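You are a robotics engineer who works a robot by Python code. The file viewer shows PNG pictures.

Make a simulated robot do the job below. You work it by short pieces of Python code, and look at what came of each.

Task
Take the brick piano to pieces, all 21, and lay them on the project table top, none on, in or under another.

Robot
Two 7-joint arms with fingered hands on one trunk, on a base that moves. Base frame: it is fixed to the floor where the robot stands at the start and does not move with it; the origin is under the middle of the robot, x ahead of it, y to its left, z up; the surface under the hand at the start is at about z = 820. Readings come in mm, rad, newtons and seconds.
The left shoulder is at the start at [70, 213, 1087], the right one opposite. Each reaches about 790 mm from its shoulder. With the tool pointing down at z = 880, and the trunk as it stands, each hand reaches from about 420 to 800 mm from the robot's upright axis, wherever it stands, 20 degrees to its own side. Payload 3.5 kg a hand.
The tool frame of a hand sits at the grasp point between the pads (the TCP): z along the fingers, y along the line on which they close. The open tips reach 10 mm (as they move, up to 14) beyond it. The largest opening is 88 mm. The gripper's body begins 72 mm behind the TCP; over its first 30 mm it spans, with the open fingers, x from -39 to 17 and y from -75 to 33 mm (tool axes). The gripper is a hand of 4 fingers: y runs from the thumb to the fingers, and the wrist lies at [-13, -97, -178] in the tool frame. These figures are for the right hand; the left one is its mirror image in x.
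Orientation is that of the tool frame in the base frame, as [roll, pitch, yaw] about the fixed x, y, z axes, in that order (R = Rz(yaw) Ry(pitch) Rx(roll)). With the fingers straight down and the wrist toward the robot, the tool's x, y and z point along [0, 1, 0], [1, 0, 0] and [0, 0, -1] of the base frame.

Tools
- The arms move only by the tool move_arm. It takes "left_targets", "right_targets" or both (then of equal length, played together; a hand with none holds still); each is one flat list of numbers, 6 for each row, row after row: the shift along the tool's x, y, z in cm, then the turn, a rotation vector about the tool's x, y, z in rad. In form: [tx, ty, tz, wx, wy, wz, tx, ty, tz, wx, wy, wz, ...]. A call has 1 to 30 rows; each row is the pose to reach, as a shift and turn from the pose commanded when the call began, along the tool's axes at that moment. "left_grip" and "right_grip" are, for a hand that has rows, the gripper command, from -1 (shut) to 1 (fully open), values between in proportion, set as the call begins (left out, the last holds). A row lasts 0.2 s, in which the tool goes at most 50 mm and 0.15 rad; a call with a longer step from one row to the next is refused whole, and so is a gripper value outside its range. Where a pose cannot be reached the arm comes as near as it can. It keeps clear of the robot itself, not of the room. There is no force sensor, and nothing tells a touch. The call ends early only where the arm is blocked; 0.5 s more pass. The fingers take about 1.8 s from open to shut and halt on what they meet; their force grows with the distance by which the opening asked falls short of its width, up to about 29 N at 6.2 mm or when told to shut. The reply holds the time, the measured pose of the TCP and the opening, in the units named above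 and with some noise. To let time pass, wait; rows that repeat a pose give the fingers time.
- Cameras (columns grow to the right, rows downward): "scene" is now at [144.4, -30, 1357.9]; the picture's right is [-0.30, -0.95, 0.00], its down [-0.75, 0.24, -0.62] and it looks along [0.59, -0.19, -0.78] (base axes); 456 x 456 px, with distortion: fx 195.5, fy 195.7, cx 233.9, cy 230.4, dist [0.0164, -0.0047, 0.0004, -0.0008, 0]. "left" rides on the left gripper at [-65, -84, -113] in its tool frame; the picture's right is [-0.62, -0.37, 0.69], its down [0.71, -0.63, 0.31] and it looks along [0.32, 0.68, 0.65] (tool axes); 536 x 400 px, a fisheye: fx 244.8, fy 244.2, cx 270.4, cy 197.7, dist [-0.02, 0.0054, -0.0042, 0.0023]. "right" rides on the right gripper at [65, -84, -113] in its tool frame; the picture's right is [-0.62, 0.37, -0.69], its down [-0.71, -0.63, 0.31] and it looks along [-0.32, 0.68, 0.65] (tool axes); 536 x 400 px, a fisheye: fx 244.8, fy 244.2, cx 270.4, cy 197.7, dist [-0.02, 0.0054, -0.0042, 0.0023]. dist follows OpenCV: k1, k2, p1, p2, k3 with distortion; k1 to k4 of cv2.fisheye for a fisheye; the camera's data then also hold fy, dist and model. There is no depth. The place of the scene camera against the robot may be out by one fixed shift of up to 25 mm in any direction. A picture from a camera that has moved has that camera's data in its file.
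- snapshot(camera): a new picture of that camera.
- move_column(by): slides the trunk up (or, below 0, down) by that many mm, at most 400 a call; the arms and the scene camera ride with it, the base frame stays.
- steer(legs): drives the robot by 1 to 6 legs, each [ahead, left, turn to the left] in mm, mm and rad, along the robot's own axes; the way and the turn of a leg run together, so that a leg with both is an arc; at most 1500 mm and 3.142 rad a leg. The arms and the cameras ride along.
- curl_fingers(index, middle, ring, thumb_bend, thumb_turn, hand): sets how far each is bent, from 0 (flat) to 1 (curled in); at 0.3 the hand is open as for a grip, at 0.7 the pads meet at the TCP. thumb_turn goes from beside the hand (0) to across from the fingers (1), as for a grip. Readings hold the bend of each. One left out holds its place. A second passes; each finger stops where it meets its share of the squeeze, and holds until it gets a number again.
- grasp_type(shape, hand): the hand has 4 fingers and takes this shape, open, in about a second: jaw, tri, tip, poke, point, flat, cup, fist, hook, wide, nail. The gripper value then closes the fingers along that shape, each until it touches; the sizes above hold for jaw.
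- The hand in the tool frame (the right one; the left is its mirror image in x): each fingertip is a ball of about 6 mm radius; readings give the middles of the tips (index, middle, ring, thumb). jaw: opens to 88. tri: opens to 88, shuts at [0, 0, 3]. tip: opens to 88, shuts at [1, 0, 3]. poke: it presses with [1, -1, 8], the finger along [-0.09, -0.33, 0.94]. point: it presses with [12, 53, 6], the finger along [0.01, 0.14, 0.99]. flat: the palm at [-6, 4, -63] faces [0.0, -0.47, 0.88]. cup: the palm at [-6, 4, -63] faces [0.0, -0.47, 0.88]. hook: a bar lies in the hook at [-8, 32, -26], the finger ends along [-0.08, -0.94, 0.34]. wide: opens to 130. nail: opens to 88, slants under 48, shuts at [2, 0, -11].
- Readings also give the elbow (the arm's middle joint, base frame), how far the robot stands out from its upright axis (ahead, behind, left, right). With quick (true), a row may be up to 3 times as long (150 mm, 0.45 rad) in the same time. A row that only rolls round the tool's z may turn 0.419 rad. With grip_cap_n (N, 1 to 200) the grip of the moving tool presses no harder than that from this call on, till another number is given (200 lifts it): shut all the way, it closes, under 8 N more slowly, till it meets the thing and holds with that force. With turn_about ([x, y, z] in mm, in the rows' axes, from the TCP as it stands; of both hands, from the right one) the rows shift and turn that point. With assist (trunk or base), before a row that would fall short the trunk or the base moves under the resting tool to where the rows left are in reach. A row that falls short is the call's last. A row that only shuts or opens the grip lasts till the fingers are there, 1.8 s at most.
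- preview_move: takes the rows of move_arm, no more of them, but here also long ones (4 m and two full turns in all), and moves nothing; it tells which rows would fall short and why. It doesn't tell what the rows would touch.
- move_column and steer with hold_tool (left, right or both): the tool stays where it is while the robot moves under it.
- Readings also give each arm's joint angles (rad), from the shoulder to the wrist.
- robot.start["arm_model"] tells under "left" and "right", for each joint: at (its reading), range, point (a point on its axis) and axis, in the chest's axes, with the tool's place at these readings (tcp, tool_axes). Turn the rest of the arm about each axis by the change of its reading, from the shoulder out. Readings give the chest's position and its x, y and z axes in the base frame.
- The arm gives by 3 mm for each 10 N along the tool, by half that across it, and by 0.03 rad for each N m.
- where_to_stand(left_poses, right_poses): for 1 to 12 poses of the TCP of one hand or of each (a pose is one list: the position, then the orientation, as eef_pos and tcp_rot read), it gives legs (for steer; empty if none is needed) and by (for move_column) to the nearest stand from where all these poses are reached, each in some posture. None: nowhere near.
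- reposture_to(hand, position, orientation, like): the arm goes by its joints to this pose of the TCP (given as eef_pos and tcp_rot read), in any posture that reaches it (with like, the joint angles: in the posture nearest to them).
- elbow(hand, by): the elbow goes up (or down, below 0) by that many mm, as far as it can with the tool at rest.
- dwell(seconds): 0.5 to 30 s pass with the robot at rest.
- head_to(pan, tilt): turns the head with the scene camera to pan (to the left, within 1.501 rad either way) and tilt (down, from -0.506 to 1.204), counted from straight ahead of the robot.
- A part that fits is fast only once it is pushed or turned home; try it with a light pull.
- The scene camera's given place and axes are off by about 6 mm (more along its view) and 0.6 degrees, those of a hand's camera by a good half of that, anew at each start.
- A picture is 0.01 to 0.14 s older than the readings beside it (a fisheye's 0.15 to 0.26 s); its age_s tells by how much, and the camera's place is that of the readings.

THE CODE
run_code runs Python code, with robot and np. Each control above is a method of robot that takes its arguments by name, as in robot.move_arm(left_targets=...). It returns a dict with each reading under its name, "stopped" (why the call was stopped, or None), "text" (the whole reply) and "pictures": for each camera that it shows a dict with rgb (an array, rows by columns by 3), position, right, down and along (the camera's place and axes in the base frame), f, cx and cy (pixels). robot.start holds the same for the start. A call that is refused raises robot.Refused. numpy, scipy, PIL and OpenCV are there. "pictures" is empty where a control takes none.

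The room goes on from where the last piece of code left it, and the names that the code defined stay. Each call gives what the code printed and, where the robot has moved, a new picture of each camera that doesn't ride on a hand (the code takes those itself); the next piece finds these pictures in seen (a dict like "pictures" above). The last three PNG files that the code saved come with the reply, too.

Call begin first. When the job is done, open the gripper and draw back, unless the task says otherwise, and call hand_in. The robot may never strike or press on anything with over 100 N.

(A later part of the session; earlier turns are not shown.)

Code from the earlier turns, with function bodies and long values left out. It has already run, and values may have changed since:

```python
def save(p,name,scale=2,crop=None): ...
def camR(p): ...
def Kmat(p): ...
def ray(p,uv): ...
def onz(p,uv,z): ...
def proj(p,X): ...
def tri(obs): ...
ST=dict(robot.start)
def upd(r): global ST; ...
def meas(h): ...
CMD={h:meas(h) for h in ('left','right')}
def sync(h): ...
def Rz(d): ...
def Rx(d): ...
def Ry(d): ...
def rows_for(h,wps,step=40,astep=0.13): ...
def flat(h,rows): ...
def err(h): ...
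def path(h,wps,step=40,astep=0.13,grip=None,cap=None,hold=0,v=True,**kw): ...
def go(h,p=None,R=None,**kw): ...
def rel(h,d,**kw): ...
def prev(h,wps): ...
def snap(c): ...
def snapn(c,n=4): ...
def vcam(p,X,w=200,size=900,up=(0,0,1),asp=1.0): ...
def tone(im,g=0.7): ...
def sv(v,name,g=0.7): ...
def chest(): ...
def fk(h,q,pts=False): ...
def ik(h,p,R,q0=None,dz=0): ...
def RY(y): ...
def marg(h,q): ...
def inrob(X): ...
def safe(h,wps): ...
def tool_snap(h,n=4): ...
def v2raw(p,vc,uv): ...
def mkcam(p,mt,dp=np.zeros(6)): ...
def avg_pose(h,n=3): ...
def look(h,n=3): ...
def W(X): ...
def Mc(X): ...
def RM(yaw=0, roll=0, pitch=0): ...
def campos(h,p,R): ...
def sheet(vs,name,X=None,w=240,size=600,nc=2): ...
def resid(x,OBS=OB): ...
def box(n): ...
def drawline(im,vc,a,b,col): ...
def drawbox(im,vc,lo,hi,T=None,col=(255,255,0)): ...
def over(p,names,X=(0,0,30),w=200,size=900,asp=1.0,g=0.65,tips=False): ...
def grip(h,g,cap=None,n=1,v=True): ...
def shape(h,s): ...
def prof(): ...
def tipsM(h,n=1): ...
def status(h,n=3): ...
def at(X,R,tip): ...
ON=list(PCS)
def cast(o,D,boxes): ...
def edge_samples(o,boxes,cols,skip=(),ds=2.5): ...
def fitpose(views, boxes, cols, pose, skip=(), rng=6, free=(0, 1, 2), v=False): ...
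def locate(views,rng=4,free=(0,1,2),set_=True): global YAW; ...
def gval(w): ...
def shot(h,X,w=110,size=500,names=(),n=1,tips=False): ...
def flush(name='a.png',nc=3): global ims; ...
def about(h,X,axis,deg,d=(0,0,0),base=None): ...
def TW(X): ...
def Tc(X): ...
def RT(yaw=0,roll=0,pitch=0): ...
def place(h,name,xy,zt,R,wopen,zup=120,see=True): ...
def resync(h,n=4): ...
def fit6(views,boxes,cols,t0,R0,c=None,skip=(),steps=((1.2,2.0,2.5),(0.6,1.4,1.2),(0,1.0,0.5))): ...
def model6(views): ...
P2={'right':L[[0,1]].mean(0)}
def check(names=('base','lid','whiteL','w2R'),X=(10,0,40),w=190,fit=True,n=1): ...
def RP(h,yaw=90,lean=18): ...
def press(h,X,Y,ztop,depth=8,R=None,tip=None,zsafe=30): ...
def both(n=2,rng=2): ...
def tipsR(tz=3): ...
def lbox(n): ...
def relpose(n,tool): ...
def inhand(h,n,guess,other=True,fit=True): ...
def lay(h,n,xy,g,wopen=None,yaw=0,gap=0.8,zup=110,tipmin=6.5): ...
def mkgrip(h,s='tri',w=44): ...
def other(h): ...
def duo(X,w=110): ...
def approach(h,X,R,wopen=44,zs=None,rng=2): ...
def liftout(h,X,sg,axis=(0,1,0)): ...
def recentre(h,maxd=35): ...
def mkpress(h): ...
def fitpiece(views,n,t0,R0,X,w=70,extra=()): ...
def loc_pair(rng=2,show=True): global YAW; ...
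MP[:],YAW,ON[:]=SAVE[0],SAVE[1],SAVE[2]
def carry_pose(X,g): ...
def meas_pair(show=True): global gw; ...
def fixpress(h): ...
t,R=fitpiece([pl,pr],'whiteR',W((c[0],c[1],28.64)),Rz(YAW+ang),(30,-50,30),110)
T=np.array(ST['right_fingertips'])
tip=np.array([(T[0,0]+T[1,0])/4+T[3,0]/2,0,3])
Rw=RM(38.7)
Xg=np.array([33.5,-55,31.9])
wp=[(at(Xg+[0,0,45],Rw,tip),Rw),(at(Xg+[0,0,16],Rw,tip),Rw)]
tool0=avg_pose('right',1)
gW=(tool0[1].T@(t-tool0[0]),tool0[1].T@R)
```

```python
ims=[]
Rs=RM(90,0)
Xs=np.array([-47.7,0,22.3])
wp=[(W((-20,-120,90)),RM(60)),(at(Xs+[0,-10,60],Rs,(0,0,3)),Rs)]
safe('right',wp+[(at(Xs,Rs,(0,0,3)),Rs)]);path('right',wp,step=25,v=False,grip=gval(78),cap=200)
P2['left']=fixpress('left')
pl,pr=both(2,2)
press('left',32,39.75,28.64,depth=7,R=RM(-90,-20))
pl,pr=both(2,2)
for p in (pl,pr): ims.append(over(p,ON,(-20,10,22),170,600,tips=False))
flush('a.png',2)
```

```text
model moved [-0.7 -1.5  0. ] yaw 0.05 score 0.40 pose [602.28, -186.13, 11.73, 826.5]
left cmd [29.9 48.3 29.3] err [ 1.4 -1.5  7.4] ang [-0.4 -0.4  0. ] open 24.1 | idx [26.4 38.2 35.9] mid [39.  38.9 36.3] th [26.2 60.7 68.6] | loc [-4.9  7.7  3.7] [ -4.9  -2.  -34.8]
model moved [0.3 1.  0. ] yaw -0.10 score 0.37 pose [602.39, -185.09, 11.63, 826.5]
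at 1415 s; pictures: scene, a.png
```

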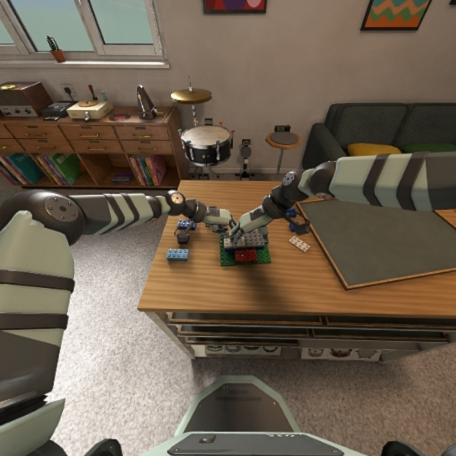

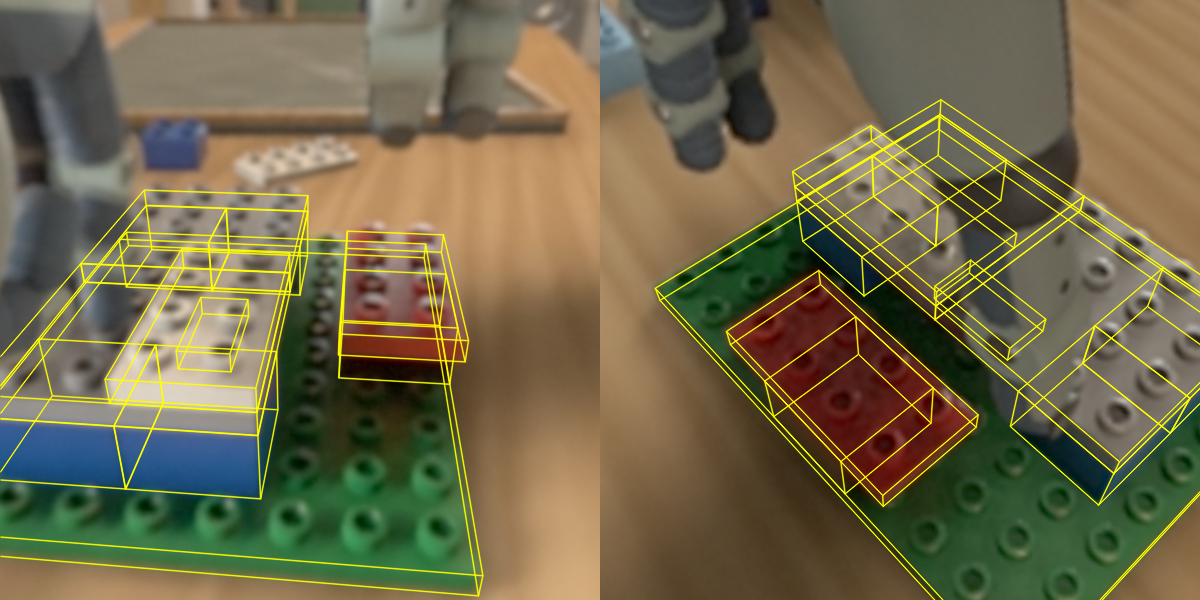

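```python
ims=[]
go('right',at(Xs+[0,0,18],Rs,(0,0,3)),Rs,step=15,v=False);resync('right',3)
go('right',at(Xs,Rs,(0,0,3)),Rs,step=4,v=False)
grip('right',gval(67),n=2,v=False)
E,T,L=status('right',3)
print((T[0]+T[1])/2,T[3])
duo(Xs,110);flush('a.png',2)
```

```text
right cmd [-47.7  -0.   25.3] err [-0.  -0.3 -0. ] ang [-0.1  0.2 -0. ] open 68.7 | idx [-55.4  39.6  21. ] mid [-40.6  39.6  20.8] th [-47.6 -39.8  22.3] | loc [ 7.6 39.9  4.2] [ -0.1 -39.5   3. ]
[-48.   39.6  20.9] [-47.6 -39.8  22.3]
at 1423 s; pictures: scene, a.png
```

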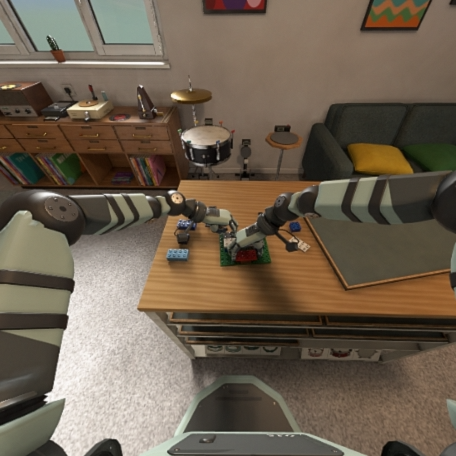

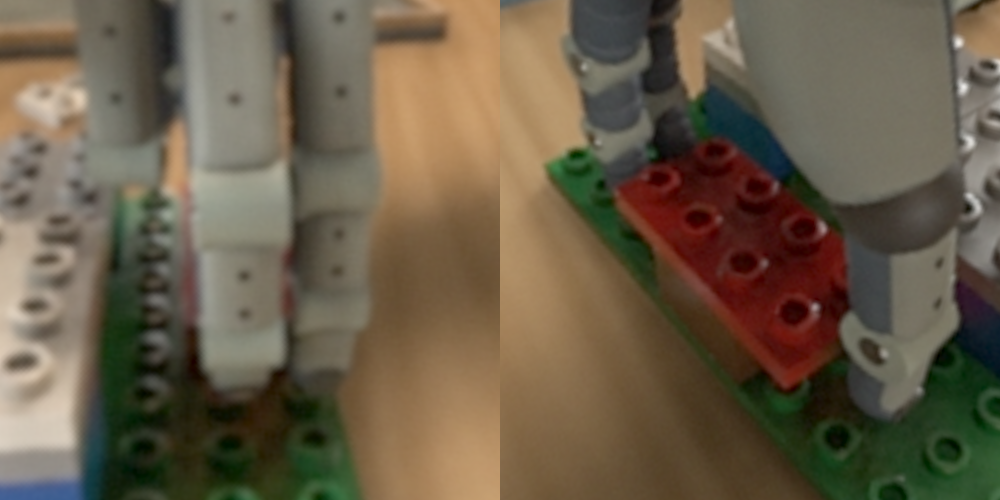

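```python
ims=[]
grip('right',gval(53),cap=200,n=4);status('right',2)
b0=CMD['right'];tool0=avg_pose('right',2);gS=relpose('seat',tool0)
shot('right',Xs,110,400)
for a in (2,4,6,8,10):
    go('right',*about('right',(-47.7,-15.9,19.08),(1,0,0),a,(0,min(1.2,a*0.4),-0.8),base=b0),step=1.5,astep=0.03,v=False);E,T,L=status('right',1)
    shot('right',Xs,110,400)
    if ST['right_opening']<54.3: print('slipped');break
flush('a.png',3)
```

```text
right grip 0.20454545454545459 open 59.8 tips [[6.9, 38.3, 2.7], [-7.1, 38.2, 2.4], [-21.3, -4.9, -54.3], [-0.1, -34.5, 2.9]] bend [0.41, 0.41, 1.0, 0.45, 0.99] None
right cmd [-47.7  -0.   25.3] err [-0.2 -0.1 -0.7] ang [-0.1  0.2 -0. ] open 54.8 | idx [-54.5  36.7  21.7] mid [-41.5  36.7  21.2] th [-47.7 -34.   21.5] | loc [ 6.6 36.8  2.8] [ -0.2 -34.    3.2]
right cmd [-47.7   0.6  25.1] err [-0.7  0.3  0. ] ang [-0.4  0.2  0. ] open 53.1 | idx [-56.2  37.   23.1] mid [-40.7  38.5  22.6] th [-48.6 -32.6  21.2] | loc [ 7.7 36.1  3. ] [  0.2 -33.6   3. ]
right cmd [-47.7   0.7  25.6] err [-0.7 -1.5 -0.4] ang [-0.1  0.   0.1] open 56.2 | idx [-55.6  34.6  24.1] mid [-41.6  36.1  24.1] th [-48.2 -34.5  20.1] | loc [ 7.1 35.2  3.5] [ -0.2 -34.    2.8]
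right cmd [-47.7   0.5  26.1] err [-0.4 -1.3 -0.5] ang [-0.2  0.   0.1] open 56.0 | idx [-55.3  34.5  25.7] mid [-41.3  36.1  25.7] th [-47.9 -34.4  19.4] | loc [ 7.1 35.2  3.5] [ -0.2 -34.    2.8]
right cmd [-47.7   0.2  26.7] err [-0.3 -0.  -1. ] ang [-0.3 -0.2  0.1] open 55.9 | idx [-55.6  36.7  27.4] mid [-40.7  36.7  27.7] th [-48.2 -33.8  19.2] | loc [ 7.5 36.4  3.2] [  0.3 -34.5   1.9]
right cmd [-47.7  -0.1  27.2] err [ 0.8  0.4 -0.7] ang [-0.1  0.1  0. ] open 55.3 | idx [-55.2  36.8  29.6] mid [-39.6  36.6  29.9] th [-47.4 -32.7  19. ] | loc [ 8.2 36.6  3.2] [  0.5 -33.7   1.7]
at 1438 s; pictures: scene, a.png
```

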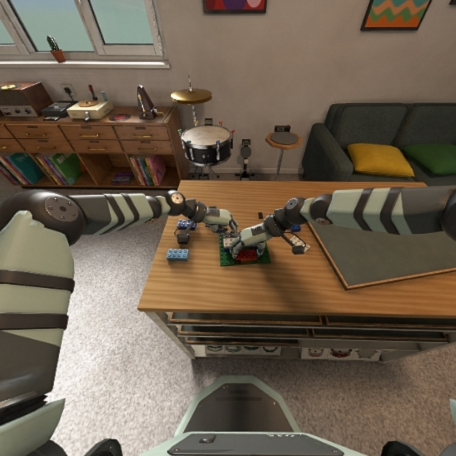

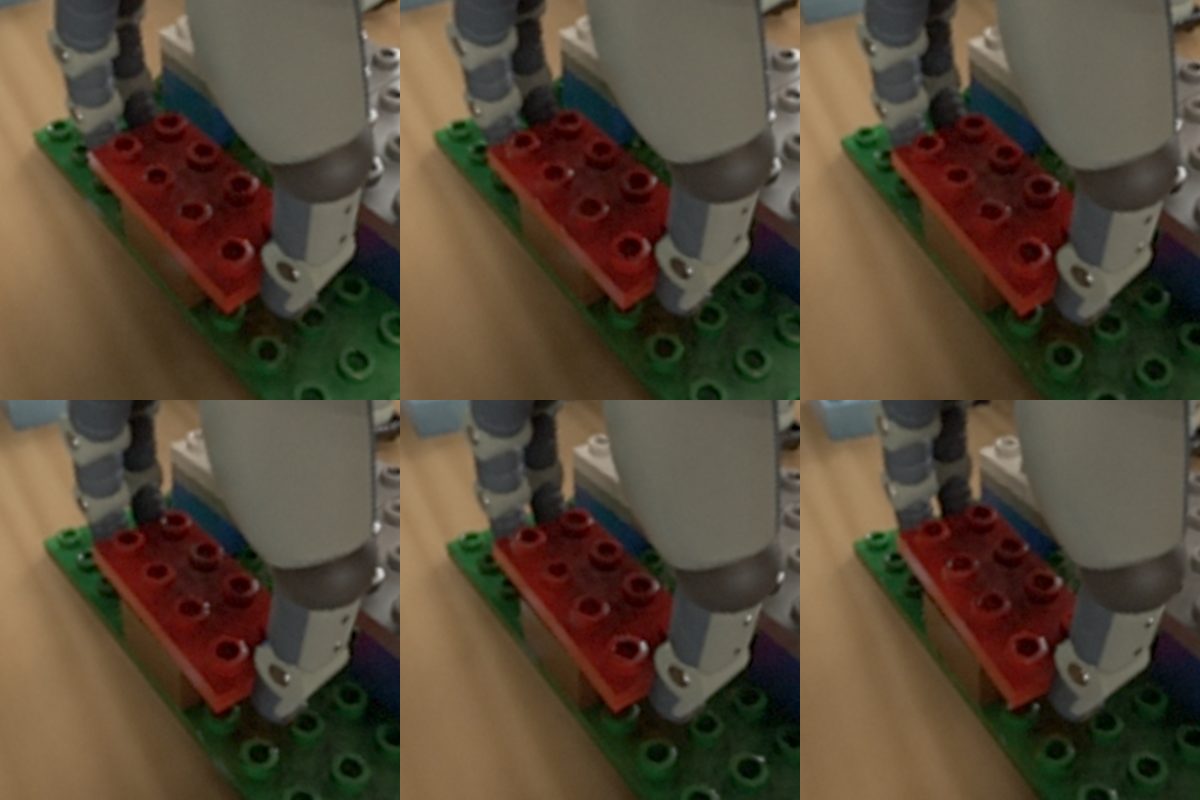

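```python
ims=[]
ok=liftout('right',(-47.7,-15.9,19.08),0,axis=(1,0,0))
duo(Xs+[0,0,8],120);flush('a.png',2)
```

```text
3 err [ 0.6  0.1 -0.1] open 55.8
7 err [ 0.8  1.8 -2.1] open 55.8
14 err [ 0.7 -0.8 -0.9] open 55.9
at 1443 s; pictures: scene, a.png
```

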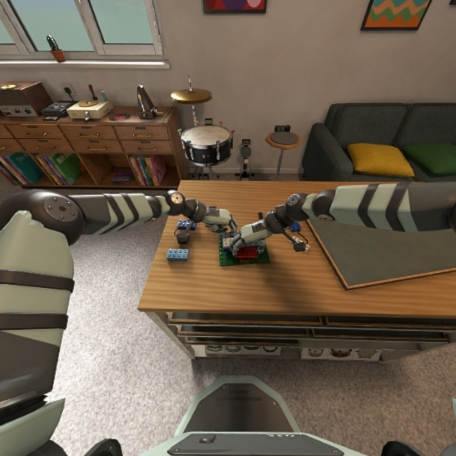

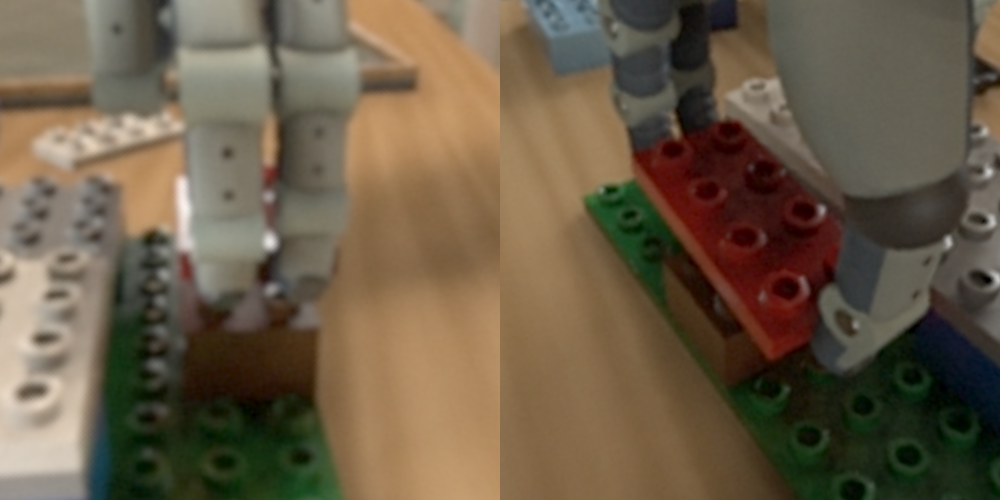

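```python
ims=[]
ON.remove('seat')
lay('right','seat',(-165,-205),gS,wopen=76,yaw=-45,zup=70,tipmin=7.5)
flush('a.png',2)
```

```text
tip height 3.3
at 1454 s; pictures: scene, a.png
```

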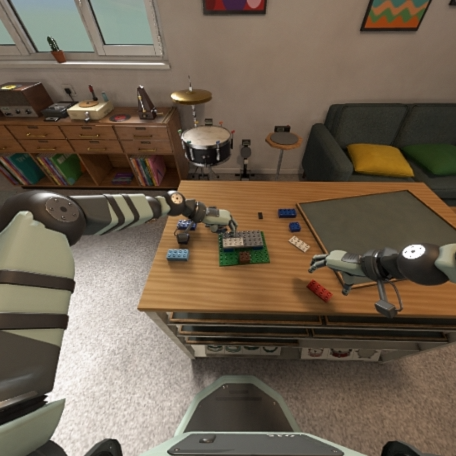

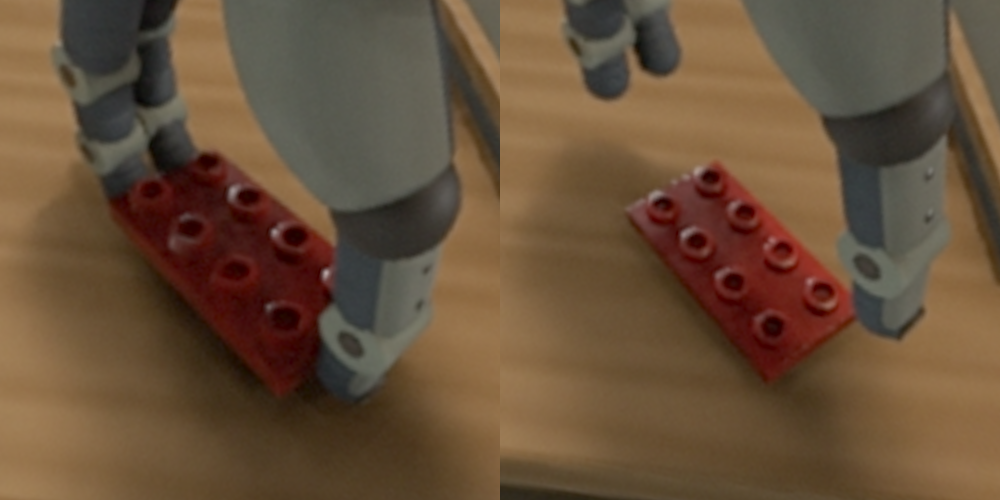

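```python
ims=[]
Rs=RM(90,5)
Xs=np.array([-47.7,0,13.8])
wp=[(at(Xs+[0,-10,60],Rs,(0,0,3)),Rs)]
safe('right',wp+[(at(Xs,Rs,(0,0,3)),Rs)]);path('right',wp,step=25,v=False,grip=gval(46),cap=200)
status('left',1)
pl,pr=both(2,2)
go('right',at(Xs+[0,0,22],Rs,(0,0,3)),Rs,step=15,v=False);resync('right',3)
go('right',at(Xs,Rs,(0,0,3)),Rs,step=4,v=False)
E,T,L=status('right',2)
duo(Xs,110);flush('a.png',2)
```

```text
left cmd [29.5 47.3 29.3] err [ 1.7 -0.9  4.4] ang [-0.2 -0.3  0.2] open 23.7 | idx [26.2 38.2 33.5] mid [41.4 37.8 32.7] th [26.  60.3 65.6] | loc [-5.1  7.6  3. ] [ -4.9  -2.  -34.8]
model moved [0.2 5.1 0. ] yaw 0.51 score 0.36 pose [601.54, -180.05, 12.14, 826.5]
right cmd [-47.7  -0.3  16.8] err [-0.1  0.2  1.6] ang [0.  0.1 0.3] open 46.5 | idx [-55.4  29.4  18.1] mid [-40.9  28.9  18.2] th [-47.5 -29.8  13.3] | loc [ 7.7 29.3  2.9] [ -0.4 -30.    2.5]
at 1466 s; pictures: scene, a.png
```

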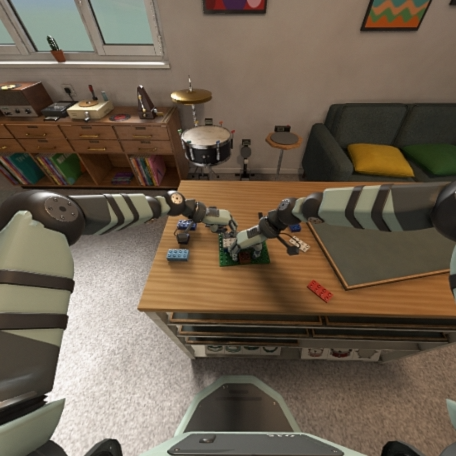

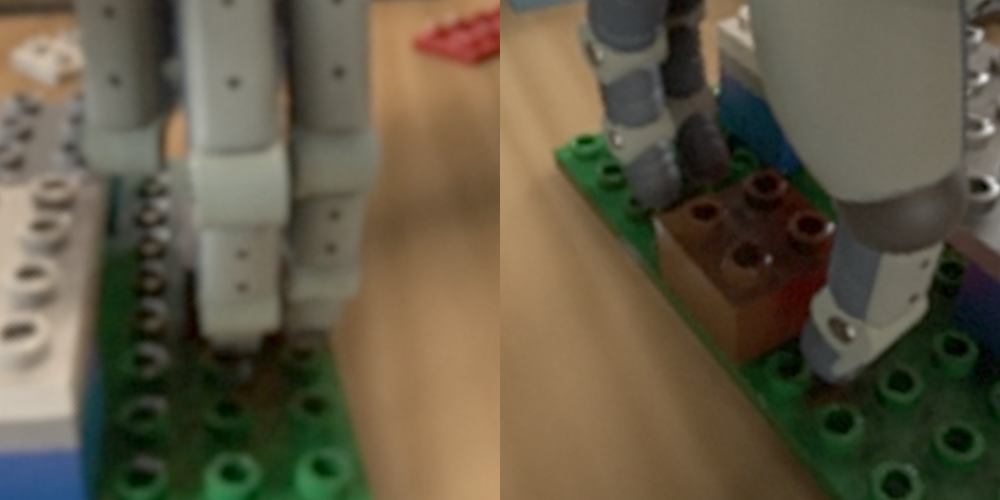

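```python
ims=[]
rel('left',(0,0,-3),step=2,v=False)
rel('right',(0,0,-3),step=2,v=False);status('right',1)
grip('right',gval(21),cap=200,n=5);status('right',2)
b0=CMD['right'];tool0=avg_pose('right',2);gB=relpose('brown',tool0)
for a in (3,6,9,12):
    go('right',*about('right',(-47.7,-15.9,0),(1,0,0),a,(0,0,0),base=b0),step=1.5,astep=0.03,v=False);E,T,L=status('right',1)
    shot('right',Xs,90,400)
flush('a.png',4)
```

```text
right cmd [-47.7  -0.3  13.8] err [ 0.2 -0.3  0.6] ang [0.  0.1 0.3] open 46.5 | idx [-55.1  28.9  14.1] mid [-40.6  28.4  14.2] th [-47.2 -30.2   9.3] | loc [ 7.7 29.3  2.9] [ -0.4 -30.    2.5]
right grip -0.5227272727272727 open 24.4 tips [[6.7, 17.3, 2.9], [-7.7, 19.5, 1.4], [-22.2, -4.1, -56.3], [0.0, -22.7, 2.1]] bend [0.59, 0.59, 1.0, 0.56, 1.0] None
right cmd [-47.7  -0.3  13.8] err [ 0.2 -0.4  0.5] ang [0.  0.1 0.3] open 24.4 | idx [-55.1  19.4  13.1] mid [-40.3  18.9  14. ] th [-47.6 -23.1  10.2] | loc [ 7.6 19.9  3. ] [  0.  -22.7   2.1]
right cmd [-47.7  -1.   14.6] err [-2.  -1.   0.8] ang [-0.5  0.3  0.3] open 24.9 | idx [-56.4  17.8  14.5] mid [-42.6  17.6  15.1] th [-49.8 -24.3  10.3] | loc [ 6.8 19.5  3.5] [  0.  -22.7   2.1]
right cmd [-47.7  -1.8  15.3] err [-2.2 -0.2  2.6] ang [-0.3 -0.1 -0.1] open 24.6 | idx [-56.5  17.9  18.1] mid [-42.1  17.1  19.8] th [-50.1 -23.9  11.6] | loc [ 6.8 19.5  3.5] [  0.  -22.7   2.1]
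right cmd [-47.7  -2.6  16.1] err [-0.5  0.2  1.6] ang [-0.2 -0.1 -0.1] open 24.6 | idx [-54.7  16.4  19.6] mid [-40.4  16.5  20.6] th [-48.5 -24.   10.2] | loc [ 6.7 18.7  2.7] [  0.  -22.7   2.1]
right cmd [-47.7  -3.5  16.7] err [-0.4 -1.4  2.9] ang [ 0.1 -0.   0.2] open 22.1 | idx [-55.4  13.9  21.3] mid [-41.9  13.2  22.6] th [-47.5 -23.5  10.4] | loc [ 7.4 18.4  3.9] [ -0.7 -20.5   3.3]
at 1480 s; pictures: scene, a.png
```

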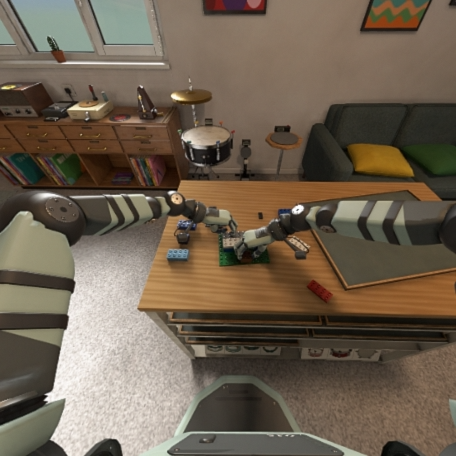

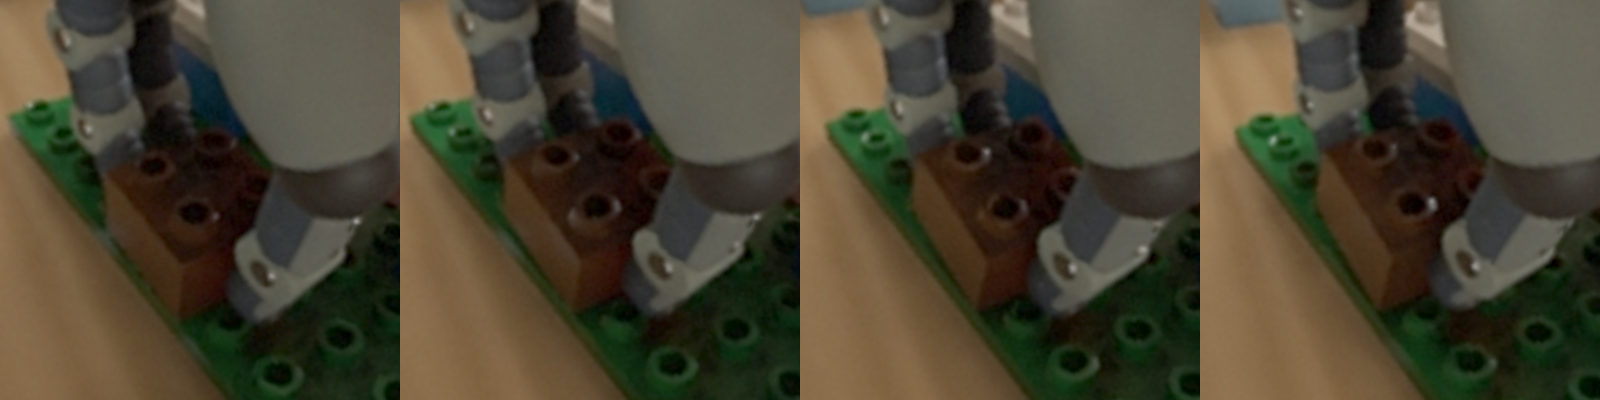

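```python
ims=[]
ok=liftout('right',(-47.7,-15.9,0),0,axis=(1,0,0))
gB=inhand('right','brown',gB,fit=False);flush('a.png',2)
```

```text
3 err [-0.5  0.1  1.7] open 23.2
7 err [-0.9 -0.1  1.8] open 23.4
14 err [0.2 0.1 0.5] open 23.4
in hand: shift [ 0.  0. -0.] rot [ 0. -0. -0.] score 0.00
at 1484 s; pictures: scene, a.png
```

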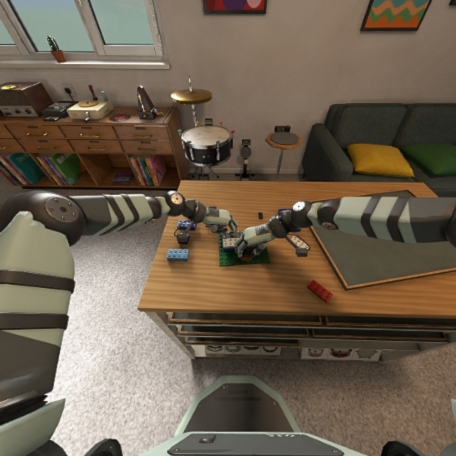

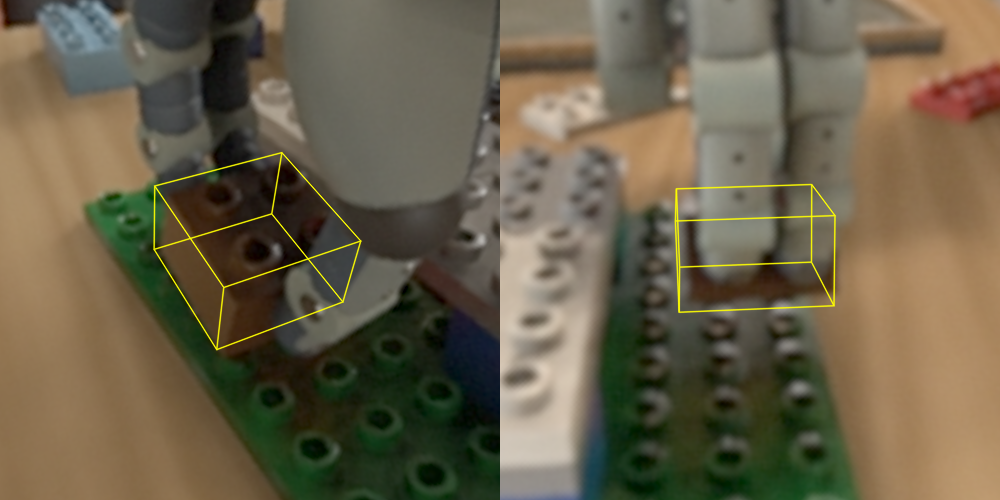

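```python
ims=[]
ON.remove('brown')
lay('right','brown',(-82,-205),gB,wopen=44,yaw=-45,zup=80,tipmin=7.5,gap=1.5)
flush('a.png',2)
```

```text
tip height 10.8
at 1495 s; pictures: scene, a.png
```

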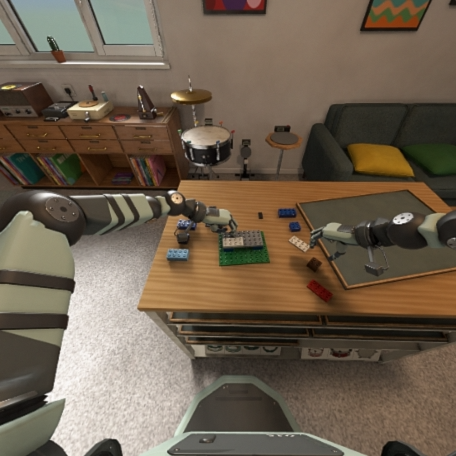

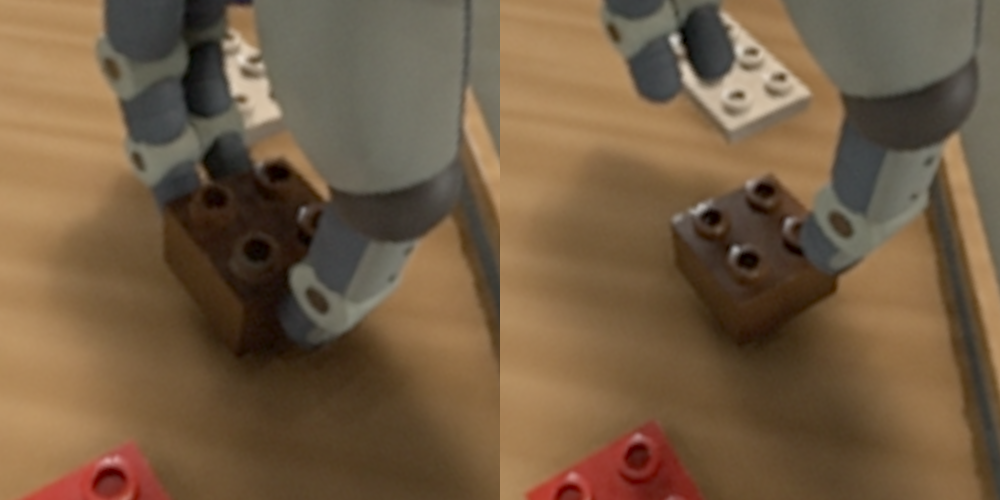

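```python
ims=[]
rel('left',(0,0,14),step=4,v=False);rel('left',(0,0,15),step=10,v=False)
P2['left']=fixpress('left')
Rg=RM(0,3);Xg=np.array([15.9,-18,22.0])
wp=[(at(Xg+[0,-35,55],RM(0,10),(0,0,3)),RM(0,10))]
safe('right',wp);path('right',wp,step=25,v=False,grip=gval(76),cap=200)
pl,pr=both(2,3)
press('left',0,33.5,35,depth=11,R=RM(-90,-27))
pl,pr=both(2,2)
print(prev('right',[(at(Xg+[0,0,25],Rg,(0,0,3)),Rg),(at(Xg,Rg,(0,0,3)),Rg)])[:300])
for p in (pl,pr): ims.append(over(p,ON,(10,0,22),170,600,tips=False))
flush('a.png',2)
```

```text
model moved [ 1.  -0.2  0. ] yaw -0.01 score 0.42 pose [602.61, -180.04, 12.13, 826.5]
left cmd [-2.9 41.7 29.7] err [ 1.2 -0.2  7.2] ang [-0.5 -0.6 -0.2] open 24.6 | idx [-5.5 31.8 37.9] mid [ 8.3 32.4 38.4] th [-6.8 59.4 66.8] | loc [-3.8  9.1  3.6] [ -4.9  -2.  -34.8]
model moved [ 0.6 -2.6  0. ] yaw 0.03 score 0.32 pose [603.7, -182.42, 12.16, 826.5]
every row is in reach
right fingertips at the last pose, as now bent (base frame): [[663.0, -180.0, 851.0], [666.0, -195.0, 850.0], [620.0, -222.0, 899.0], [577.0, -207.0, 850.0]]
at 1514 s; pictures: scene, a.png
```

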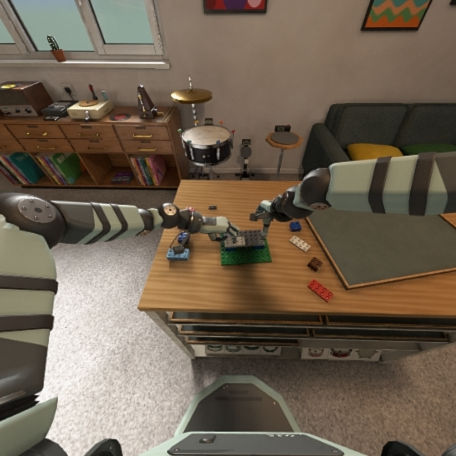

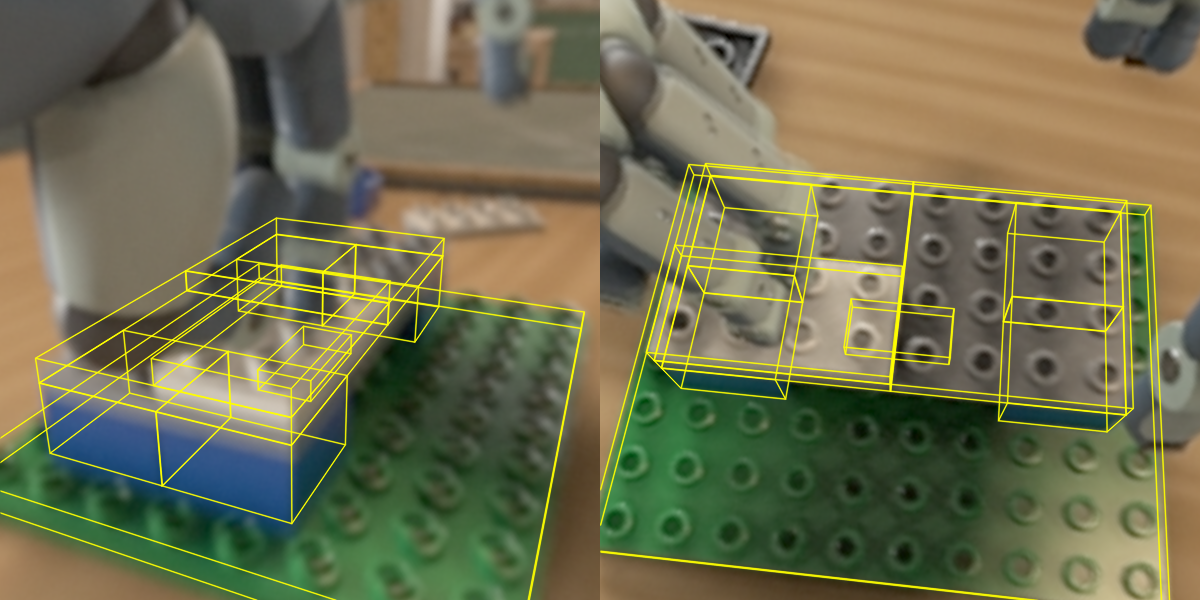

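```python
ims=[]
rel('left',(0,0,-2.5),step=2,v=False)
Rg=RM(0,2,-1);Xg=np.array([15.9,-17,21.8])
go('right',at(Xg+[0,0,25],Rg,(0,0,3)),Rg,step=12,v=False);resync('right',3)
go('right',at(Xg,Rg,(0,0,3)),Rg,step=4,v=False)
grip('right',gval(67),n=2,v=False)
E,T,L=status('right',3);status('left',1)
duo(Xg,120);flush('a.png',2)
```

```text
right cmd [ 15.8 -17.1  24.8] err [ 1.   1.2 -0.3] ang [-0.1 -0.1 -0. ] open 66.1 | idx [55.9 -9.2 22.6] mid [ 57.1 -23.6  22.1] th [-23.4 -15.3  22.1] | loc [ 6.6 39.   2.9] [  0.5 -40.3   1.7]
left cmd [-3.4 44.3 27.2] err [ 3.  -5.1 11.5] ang [-0.8 -0.8 -0.3] open 24.4 | idx [-7.2 31.7 37.6] mid [ 7.5 31.3 39. ] th [-5.6 57.2 68.5] | loc [-6.8  6.2  4.4] [ -4.9  -2.  -34.8]
at 1526 s; pictures: scene, a.png
```

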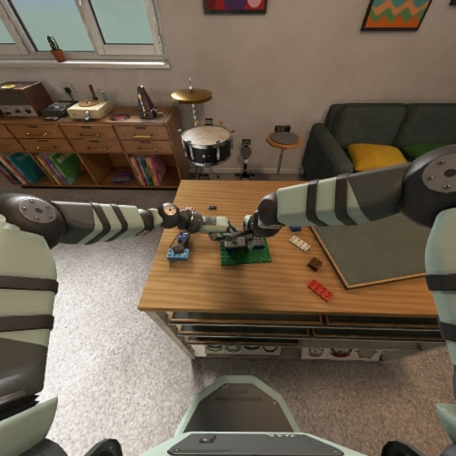

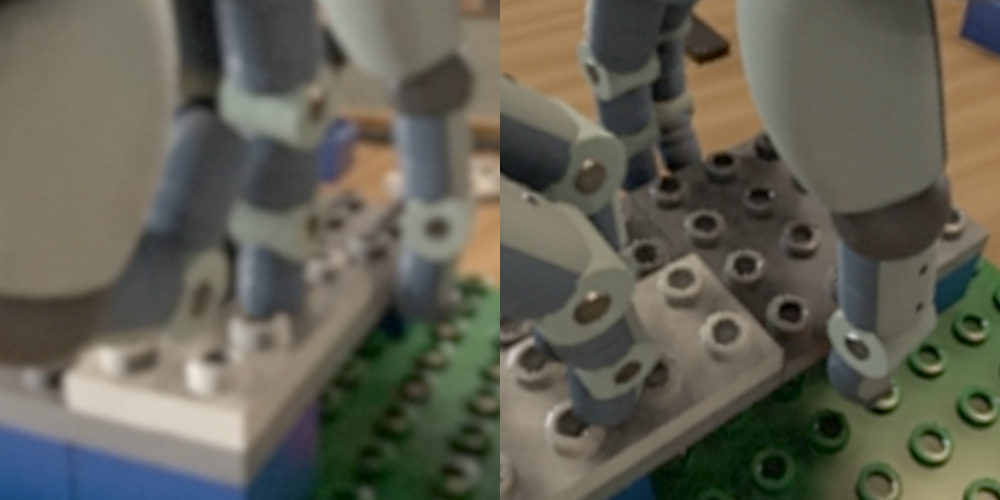

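```python
ims=[]
rel('left',(0,0,1.5),step=2,v=False)
rel('right',Rz(YAW)@np.array([-0.7,-0.8,-1.0]),step=2,v=False)
grip('right',gval(53),cap=200,n=4);status('right',2)
b0=CMD['right'];tool0=avg_pose('right',2);gG=relpose('greyR',tool0)
shot('right',(10,-25,20),120,400)
for a in (2,4,6,8,10):
    go('right',*about('right',(15.9,-63.6,19.08),(1,0,0),a,(0,min(1.5,a*0.5),0),base=b0),step=1.5,astep=0.03,v=False);E,T,L=status('right',1)
    shot('right',(10,-25,20),120,400)
    if T[:2,2].mean()>24.5 or T[3,2]>25 or ST['right_opening']<52.5: break
flush('a.png',3)
```

```text
right grip 0.20454545454545459 open 55.6 tips [[7.1, 35.0, 3.6], [-7.7, 35.2, 3.4], [-20.8, -5.6, -52.3], [-0.2, -35.8, 2.2]] bend [0.44, 0.44, 0.99, 0.48, 0.99] None
right cmd [ 15.1 -17.9  23.8] err [ 1.7  2.  -0.4] ang [-0.2 -0.1 -0.2] open 56.3 | idx [51.9 -8.8 20.7] mid [ 52.1 -23.6  20.4] th [-18.9 -15.9  20.4] | loc [ 7.1 35.   3.6] [ -0.2 -35.8   2.2]
right cmd [ 15.1 -17.1  25.4] err [ 0.8  0.9 -1.8] ang [-0.2 -0.2 -0.1] open 56.3 | idx [51.5 -9.  20.5] mid [ 51.1 -23.   20.8] th [-19.1 -16.6  20.3] | loc [ 7.  35.5  4.3] [ -0.6 -35.1   2.5]
right cmd [ 15.1 -16.8  27. ] err [ 1.5  1.9 -2.9] ang [-0.4 -0.2 -0.2] open 57.2 | idx [52.  -7.9 23.6] mid [ 51.3 -22.3  20.7] th [-18.4 -15.1  20.8] | loc [ 7.  35.3  1.9] [ -0.6 -35.1   2.5]
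right cmd [ 15.1 -17.1  28.5] err [ 0.9  2.5 -3.3] ang [-0.2 -0.1 -0. ] open 55.8 | idx [50.9 -6.9 24.6] mid [ 51.2 -22.   21.8] th [-18.9 -15.1  23.6] | loc [ 7.6 34.8  2.3] [ -0.6 -35.    0.8]
right cmd [ 15.1 -17.5  30.1] err [ 1.1  0.7 -3.1] ang [-0.1 -0.2 -0. ] open 58.3 | idx [ 51.8 -10.   25.2] mid [ 52.  -22.6  23.3] th [-19.6 -16.3  22.8] | loc [ 6.4 35.5  3.7] [ -0.3 -35.9   3.5]
right cmd [ 15.1 -17.9  31.7] err [2.7 1.2 3.4] ang [ 0.2 -0.9  0.3] open 47.3 | idx [44.6 -9.1 34.3] mid [ 49.  -22.6  30.1] th [-13.2 -16.   31.7] | loc [ 7.1 26.7  3.2] [  0.2 -31.2   2.5]
at 1542 s; pictures: scene, a.png
```

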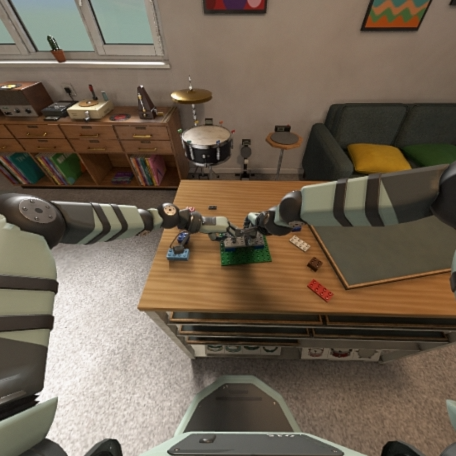

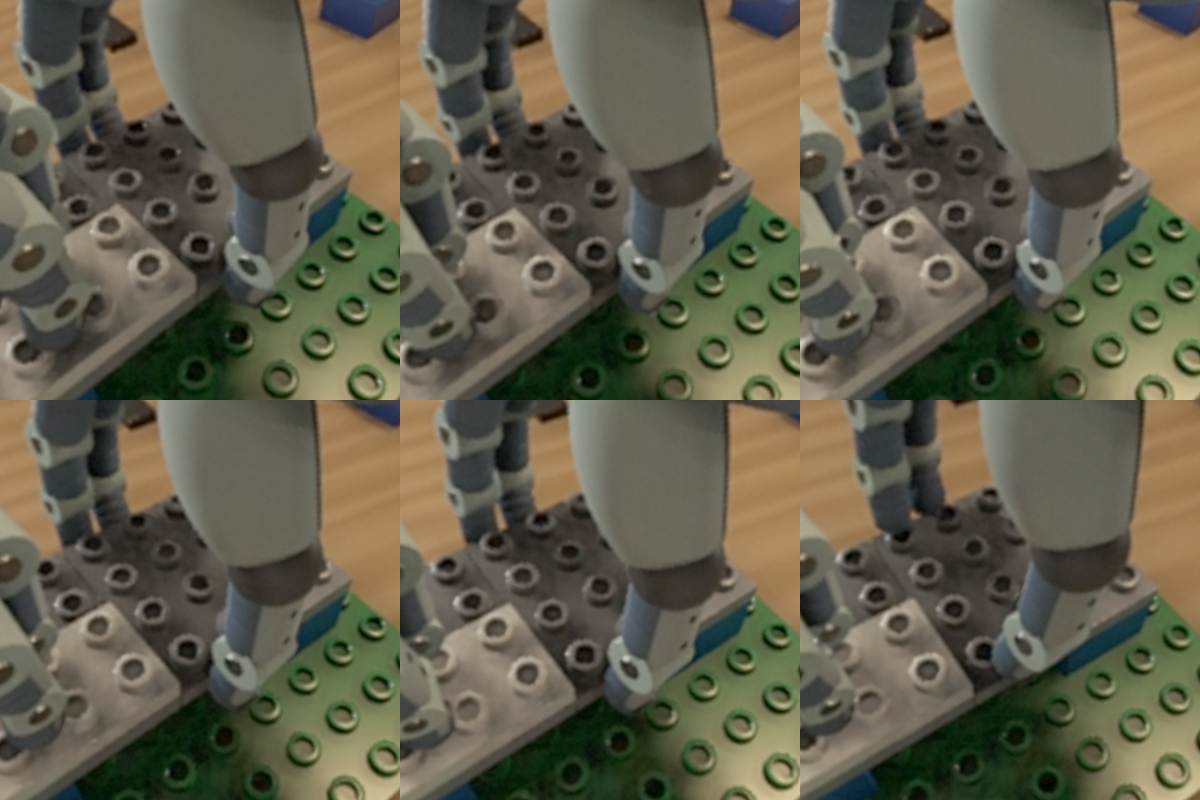

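```python
ims=[]
grip('right',gval(76),n=2,v=False)
go('right',at(Xg+[0,-10,35],RM(0,6),(0,0,3)),RM(0,6),step=12,v=False)
pl,pr=both(2,4);status('left',2)
for p in (pl,pr): ims.append(over(p,ON,(10,0,22),150,600,tips=False))
flush('a.png',2)
```

```text
model moved [-6.6 -0.1  0. ] yaw 0.87 score 0.30 pose [597.31, -183.93, 13.03, 826.5]
left cmd [ 3.8 44.4 28.7] err [ 0.9 -2.2  8.6] ang [-0.6 -0.6 -0.3] open 24.9 | idx [-0.6 32.7 37.6] mid [13.9 33.5 38.1] th [-0.1 60.1 67.1] | loc [-5.2  8.7  4. ] [ -4.9  -2.  -34.8]
at 1548 s; pictures: scene, a.png
```

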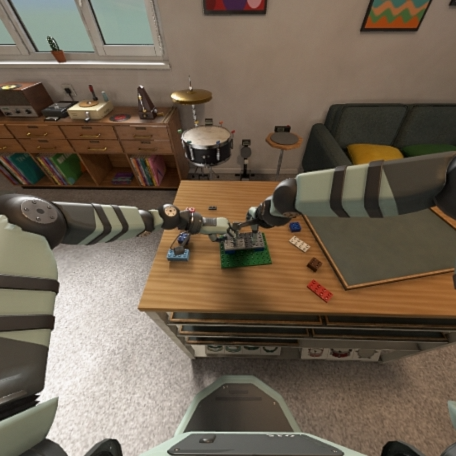

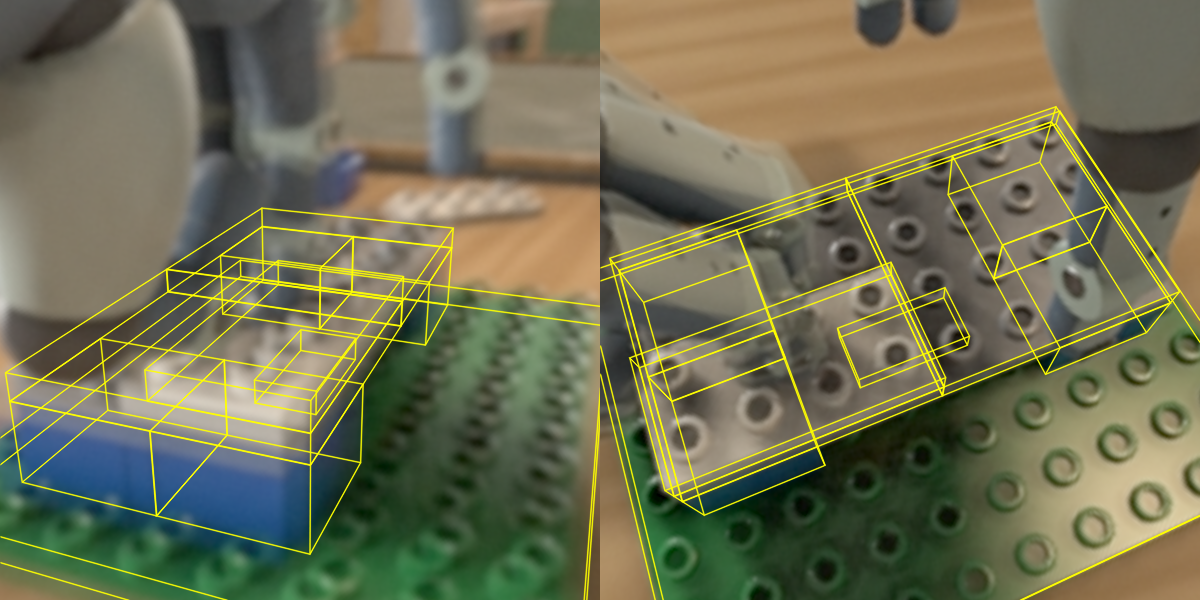

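```python
ims=[]
pl,pr=both(2,3);status('left',2)
pl,pr=both(1,1.5)
for p in (pl,pr): ims.append(over(p,ON,(10,10,22),150,600,tips=False))
flush('a.png',2)
```

```text
model moved [-0.7  1.   0. ] yaw -0.10 score 0.35 pose [596.39, -183.12, 12.93, 826.5]
left cmd [ 4.5 43.4 28.7] err [ 0.9 -0.9  8.3] ang [-0.6 -0.4 -0.2] open 25.4 | idx [-0.3 32.9 37.1] mid [16.3 23.5 38.4] th [ 0.5 60.4 66.8] | loc [-5.4  8.6  4.3] [ -4.9  -2.  -34.8]
model moved [-0.3 -2.   0. ] yaw 1.42 score 0.34 pose [596.55, -185.18, 14.36, 826.5]
at 1552 s; pictures: scene, a.png
```

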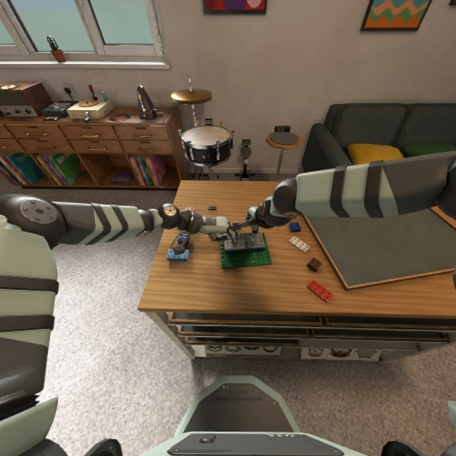

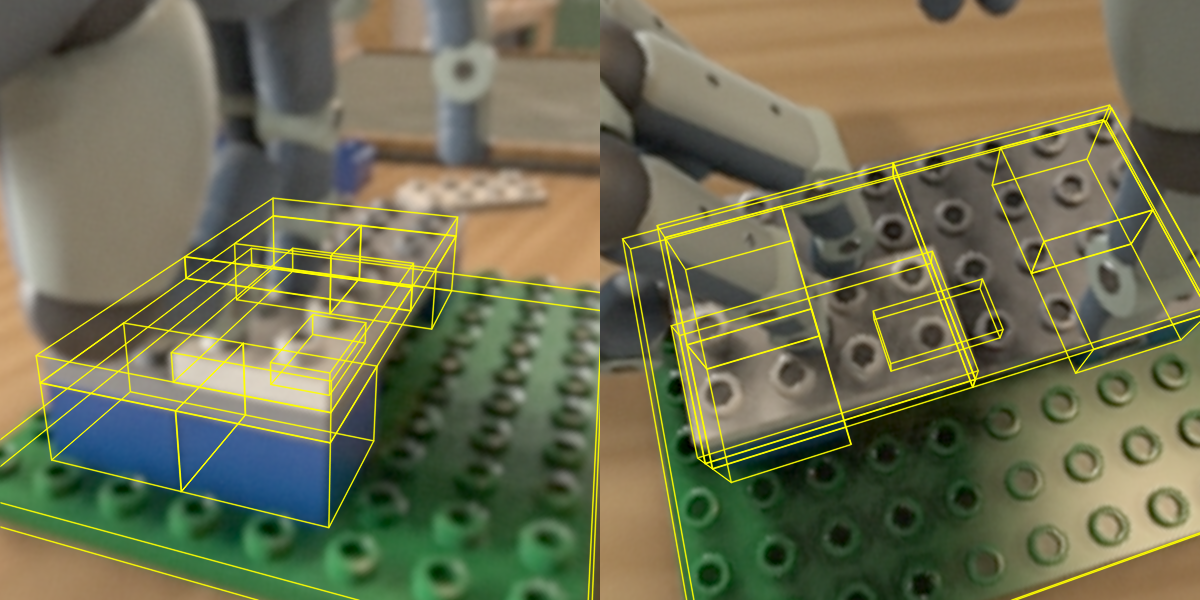

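```python
ims=[]
rel('left',(0,0,12),step=3,v=False);rel('left',(0,0,14),step=10,v=False)
P2['left']=fixpress('left');print(P2['left'])
pl,pr=both(2,3)
Rl=RM(-90,-23)
go('left',at((0,17.5,52),Rl,P2['left']),Rl,step=10,v=False);resync('left',3)
Rg=RM(0,3,-1);Xg=np.array([15.9,-15,15.5])
print(prev('right',[(at(Xg+[0,0,30],Rg,(0,0,3)),Rg),(at(Xg,Rg,(0,0,3)),Rg)])[:300])
go('right',at(Xg+[0,0,28],Rg,(0,0,3)),Rg,step=12,v=False);resync('right',3)
pl,pr=both(2,1.5)
go('right',at(Xg,Rg,(0,0,3)),Rg,step=5,v=False)
E,T,L=status('right',2)
duo(Xg+[0,0,10],130);flush('a.png',2)
```

```text
[2.1 7.9 3.8]
model moved [-0.8  4.2  0. ] yaw -2.10 score 0.38 pose [594.77, -181.32, 12.25, 826.5]
every row is in reach
right fingertips at the last pose, as now bent (base frame): [[656.0, -175.0, 843.0], [659.0, -189.0, 841.0], [612.0, -215.0, 890.0], [571.0, -200.0, 842.0]]
model moved [-1.5  1.3  0. ] yaw 1.54 score 0.30 pose [593.01, -180.34, 13.79, 826.5]
right cmd [ 15.8 -15.2  18.5] err [-1.2  0.   0.5] ang [-0.1 -0.5 -0. ] open 75.4 | idx [59.  -9.4 16.6] mid [ 58.5 -24.4  16. ] th [-29.9 -14.5  15.6] | loc [ 6.8 44.1  3.8] [ -0.7 -44.6   2.2]
at 1571 s; pictures: scene, a.png
```

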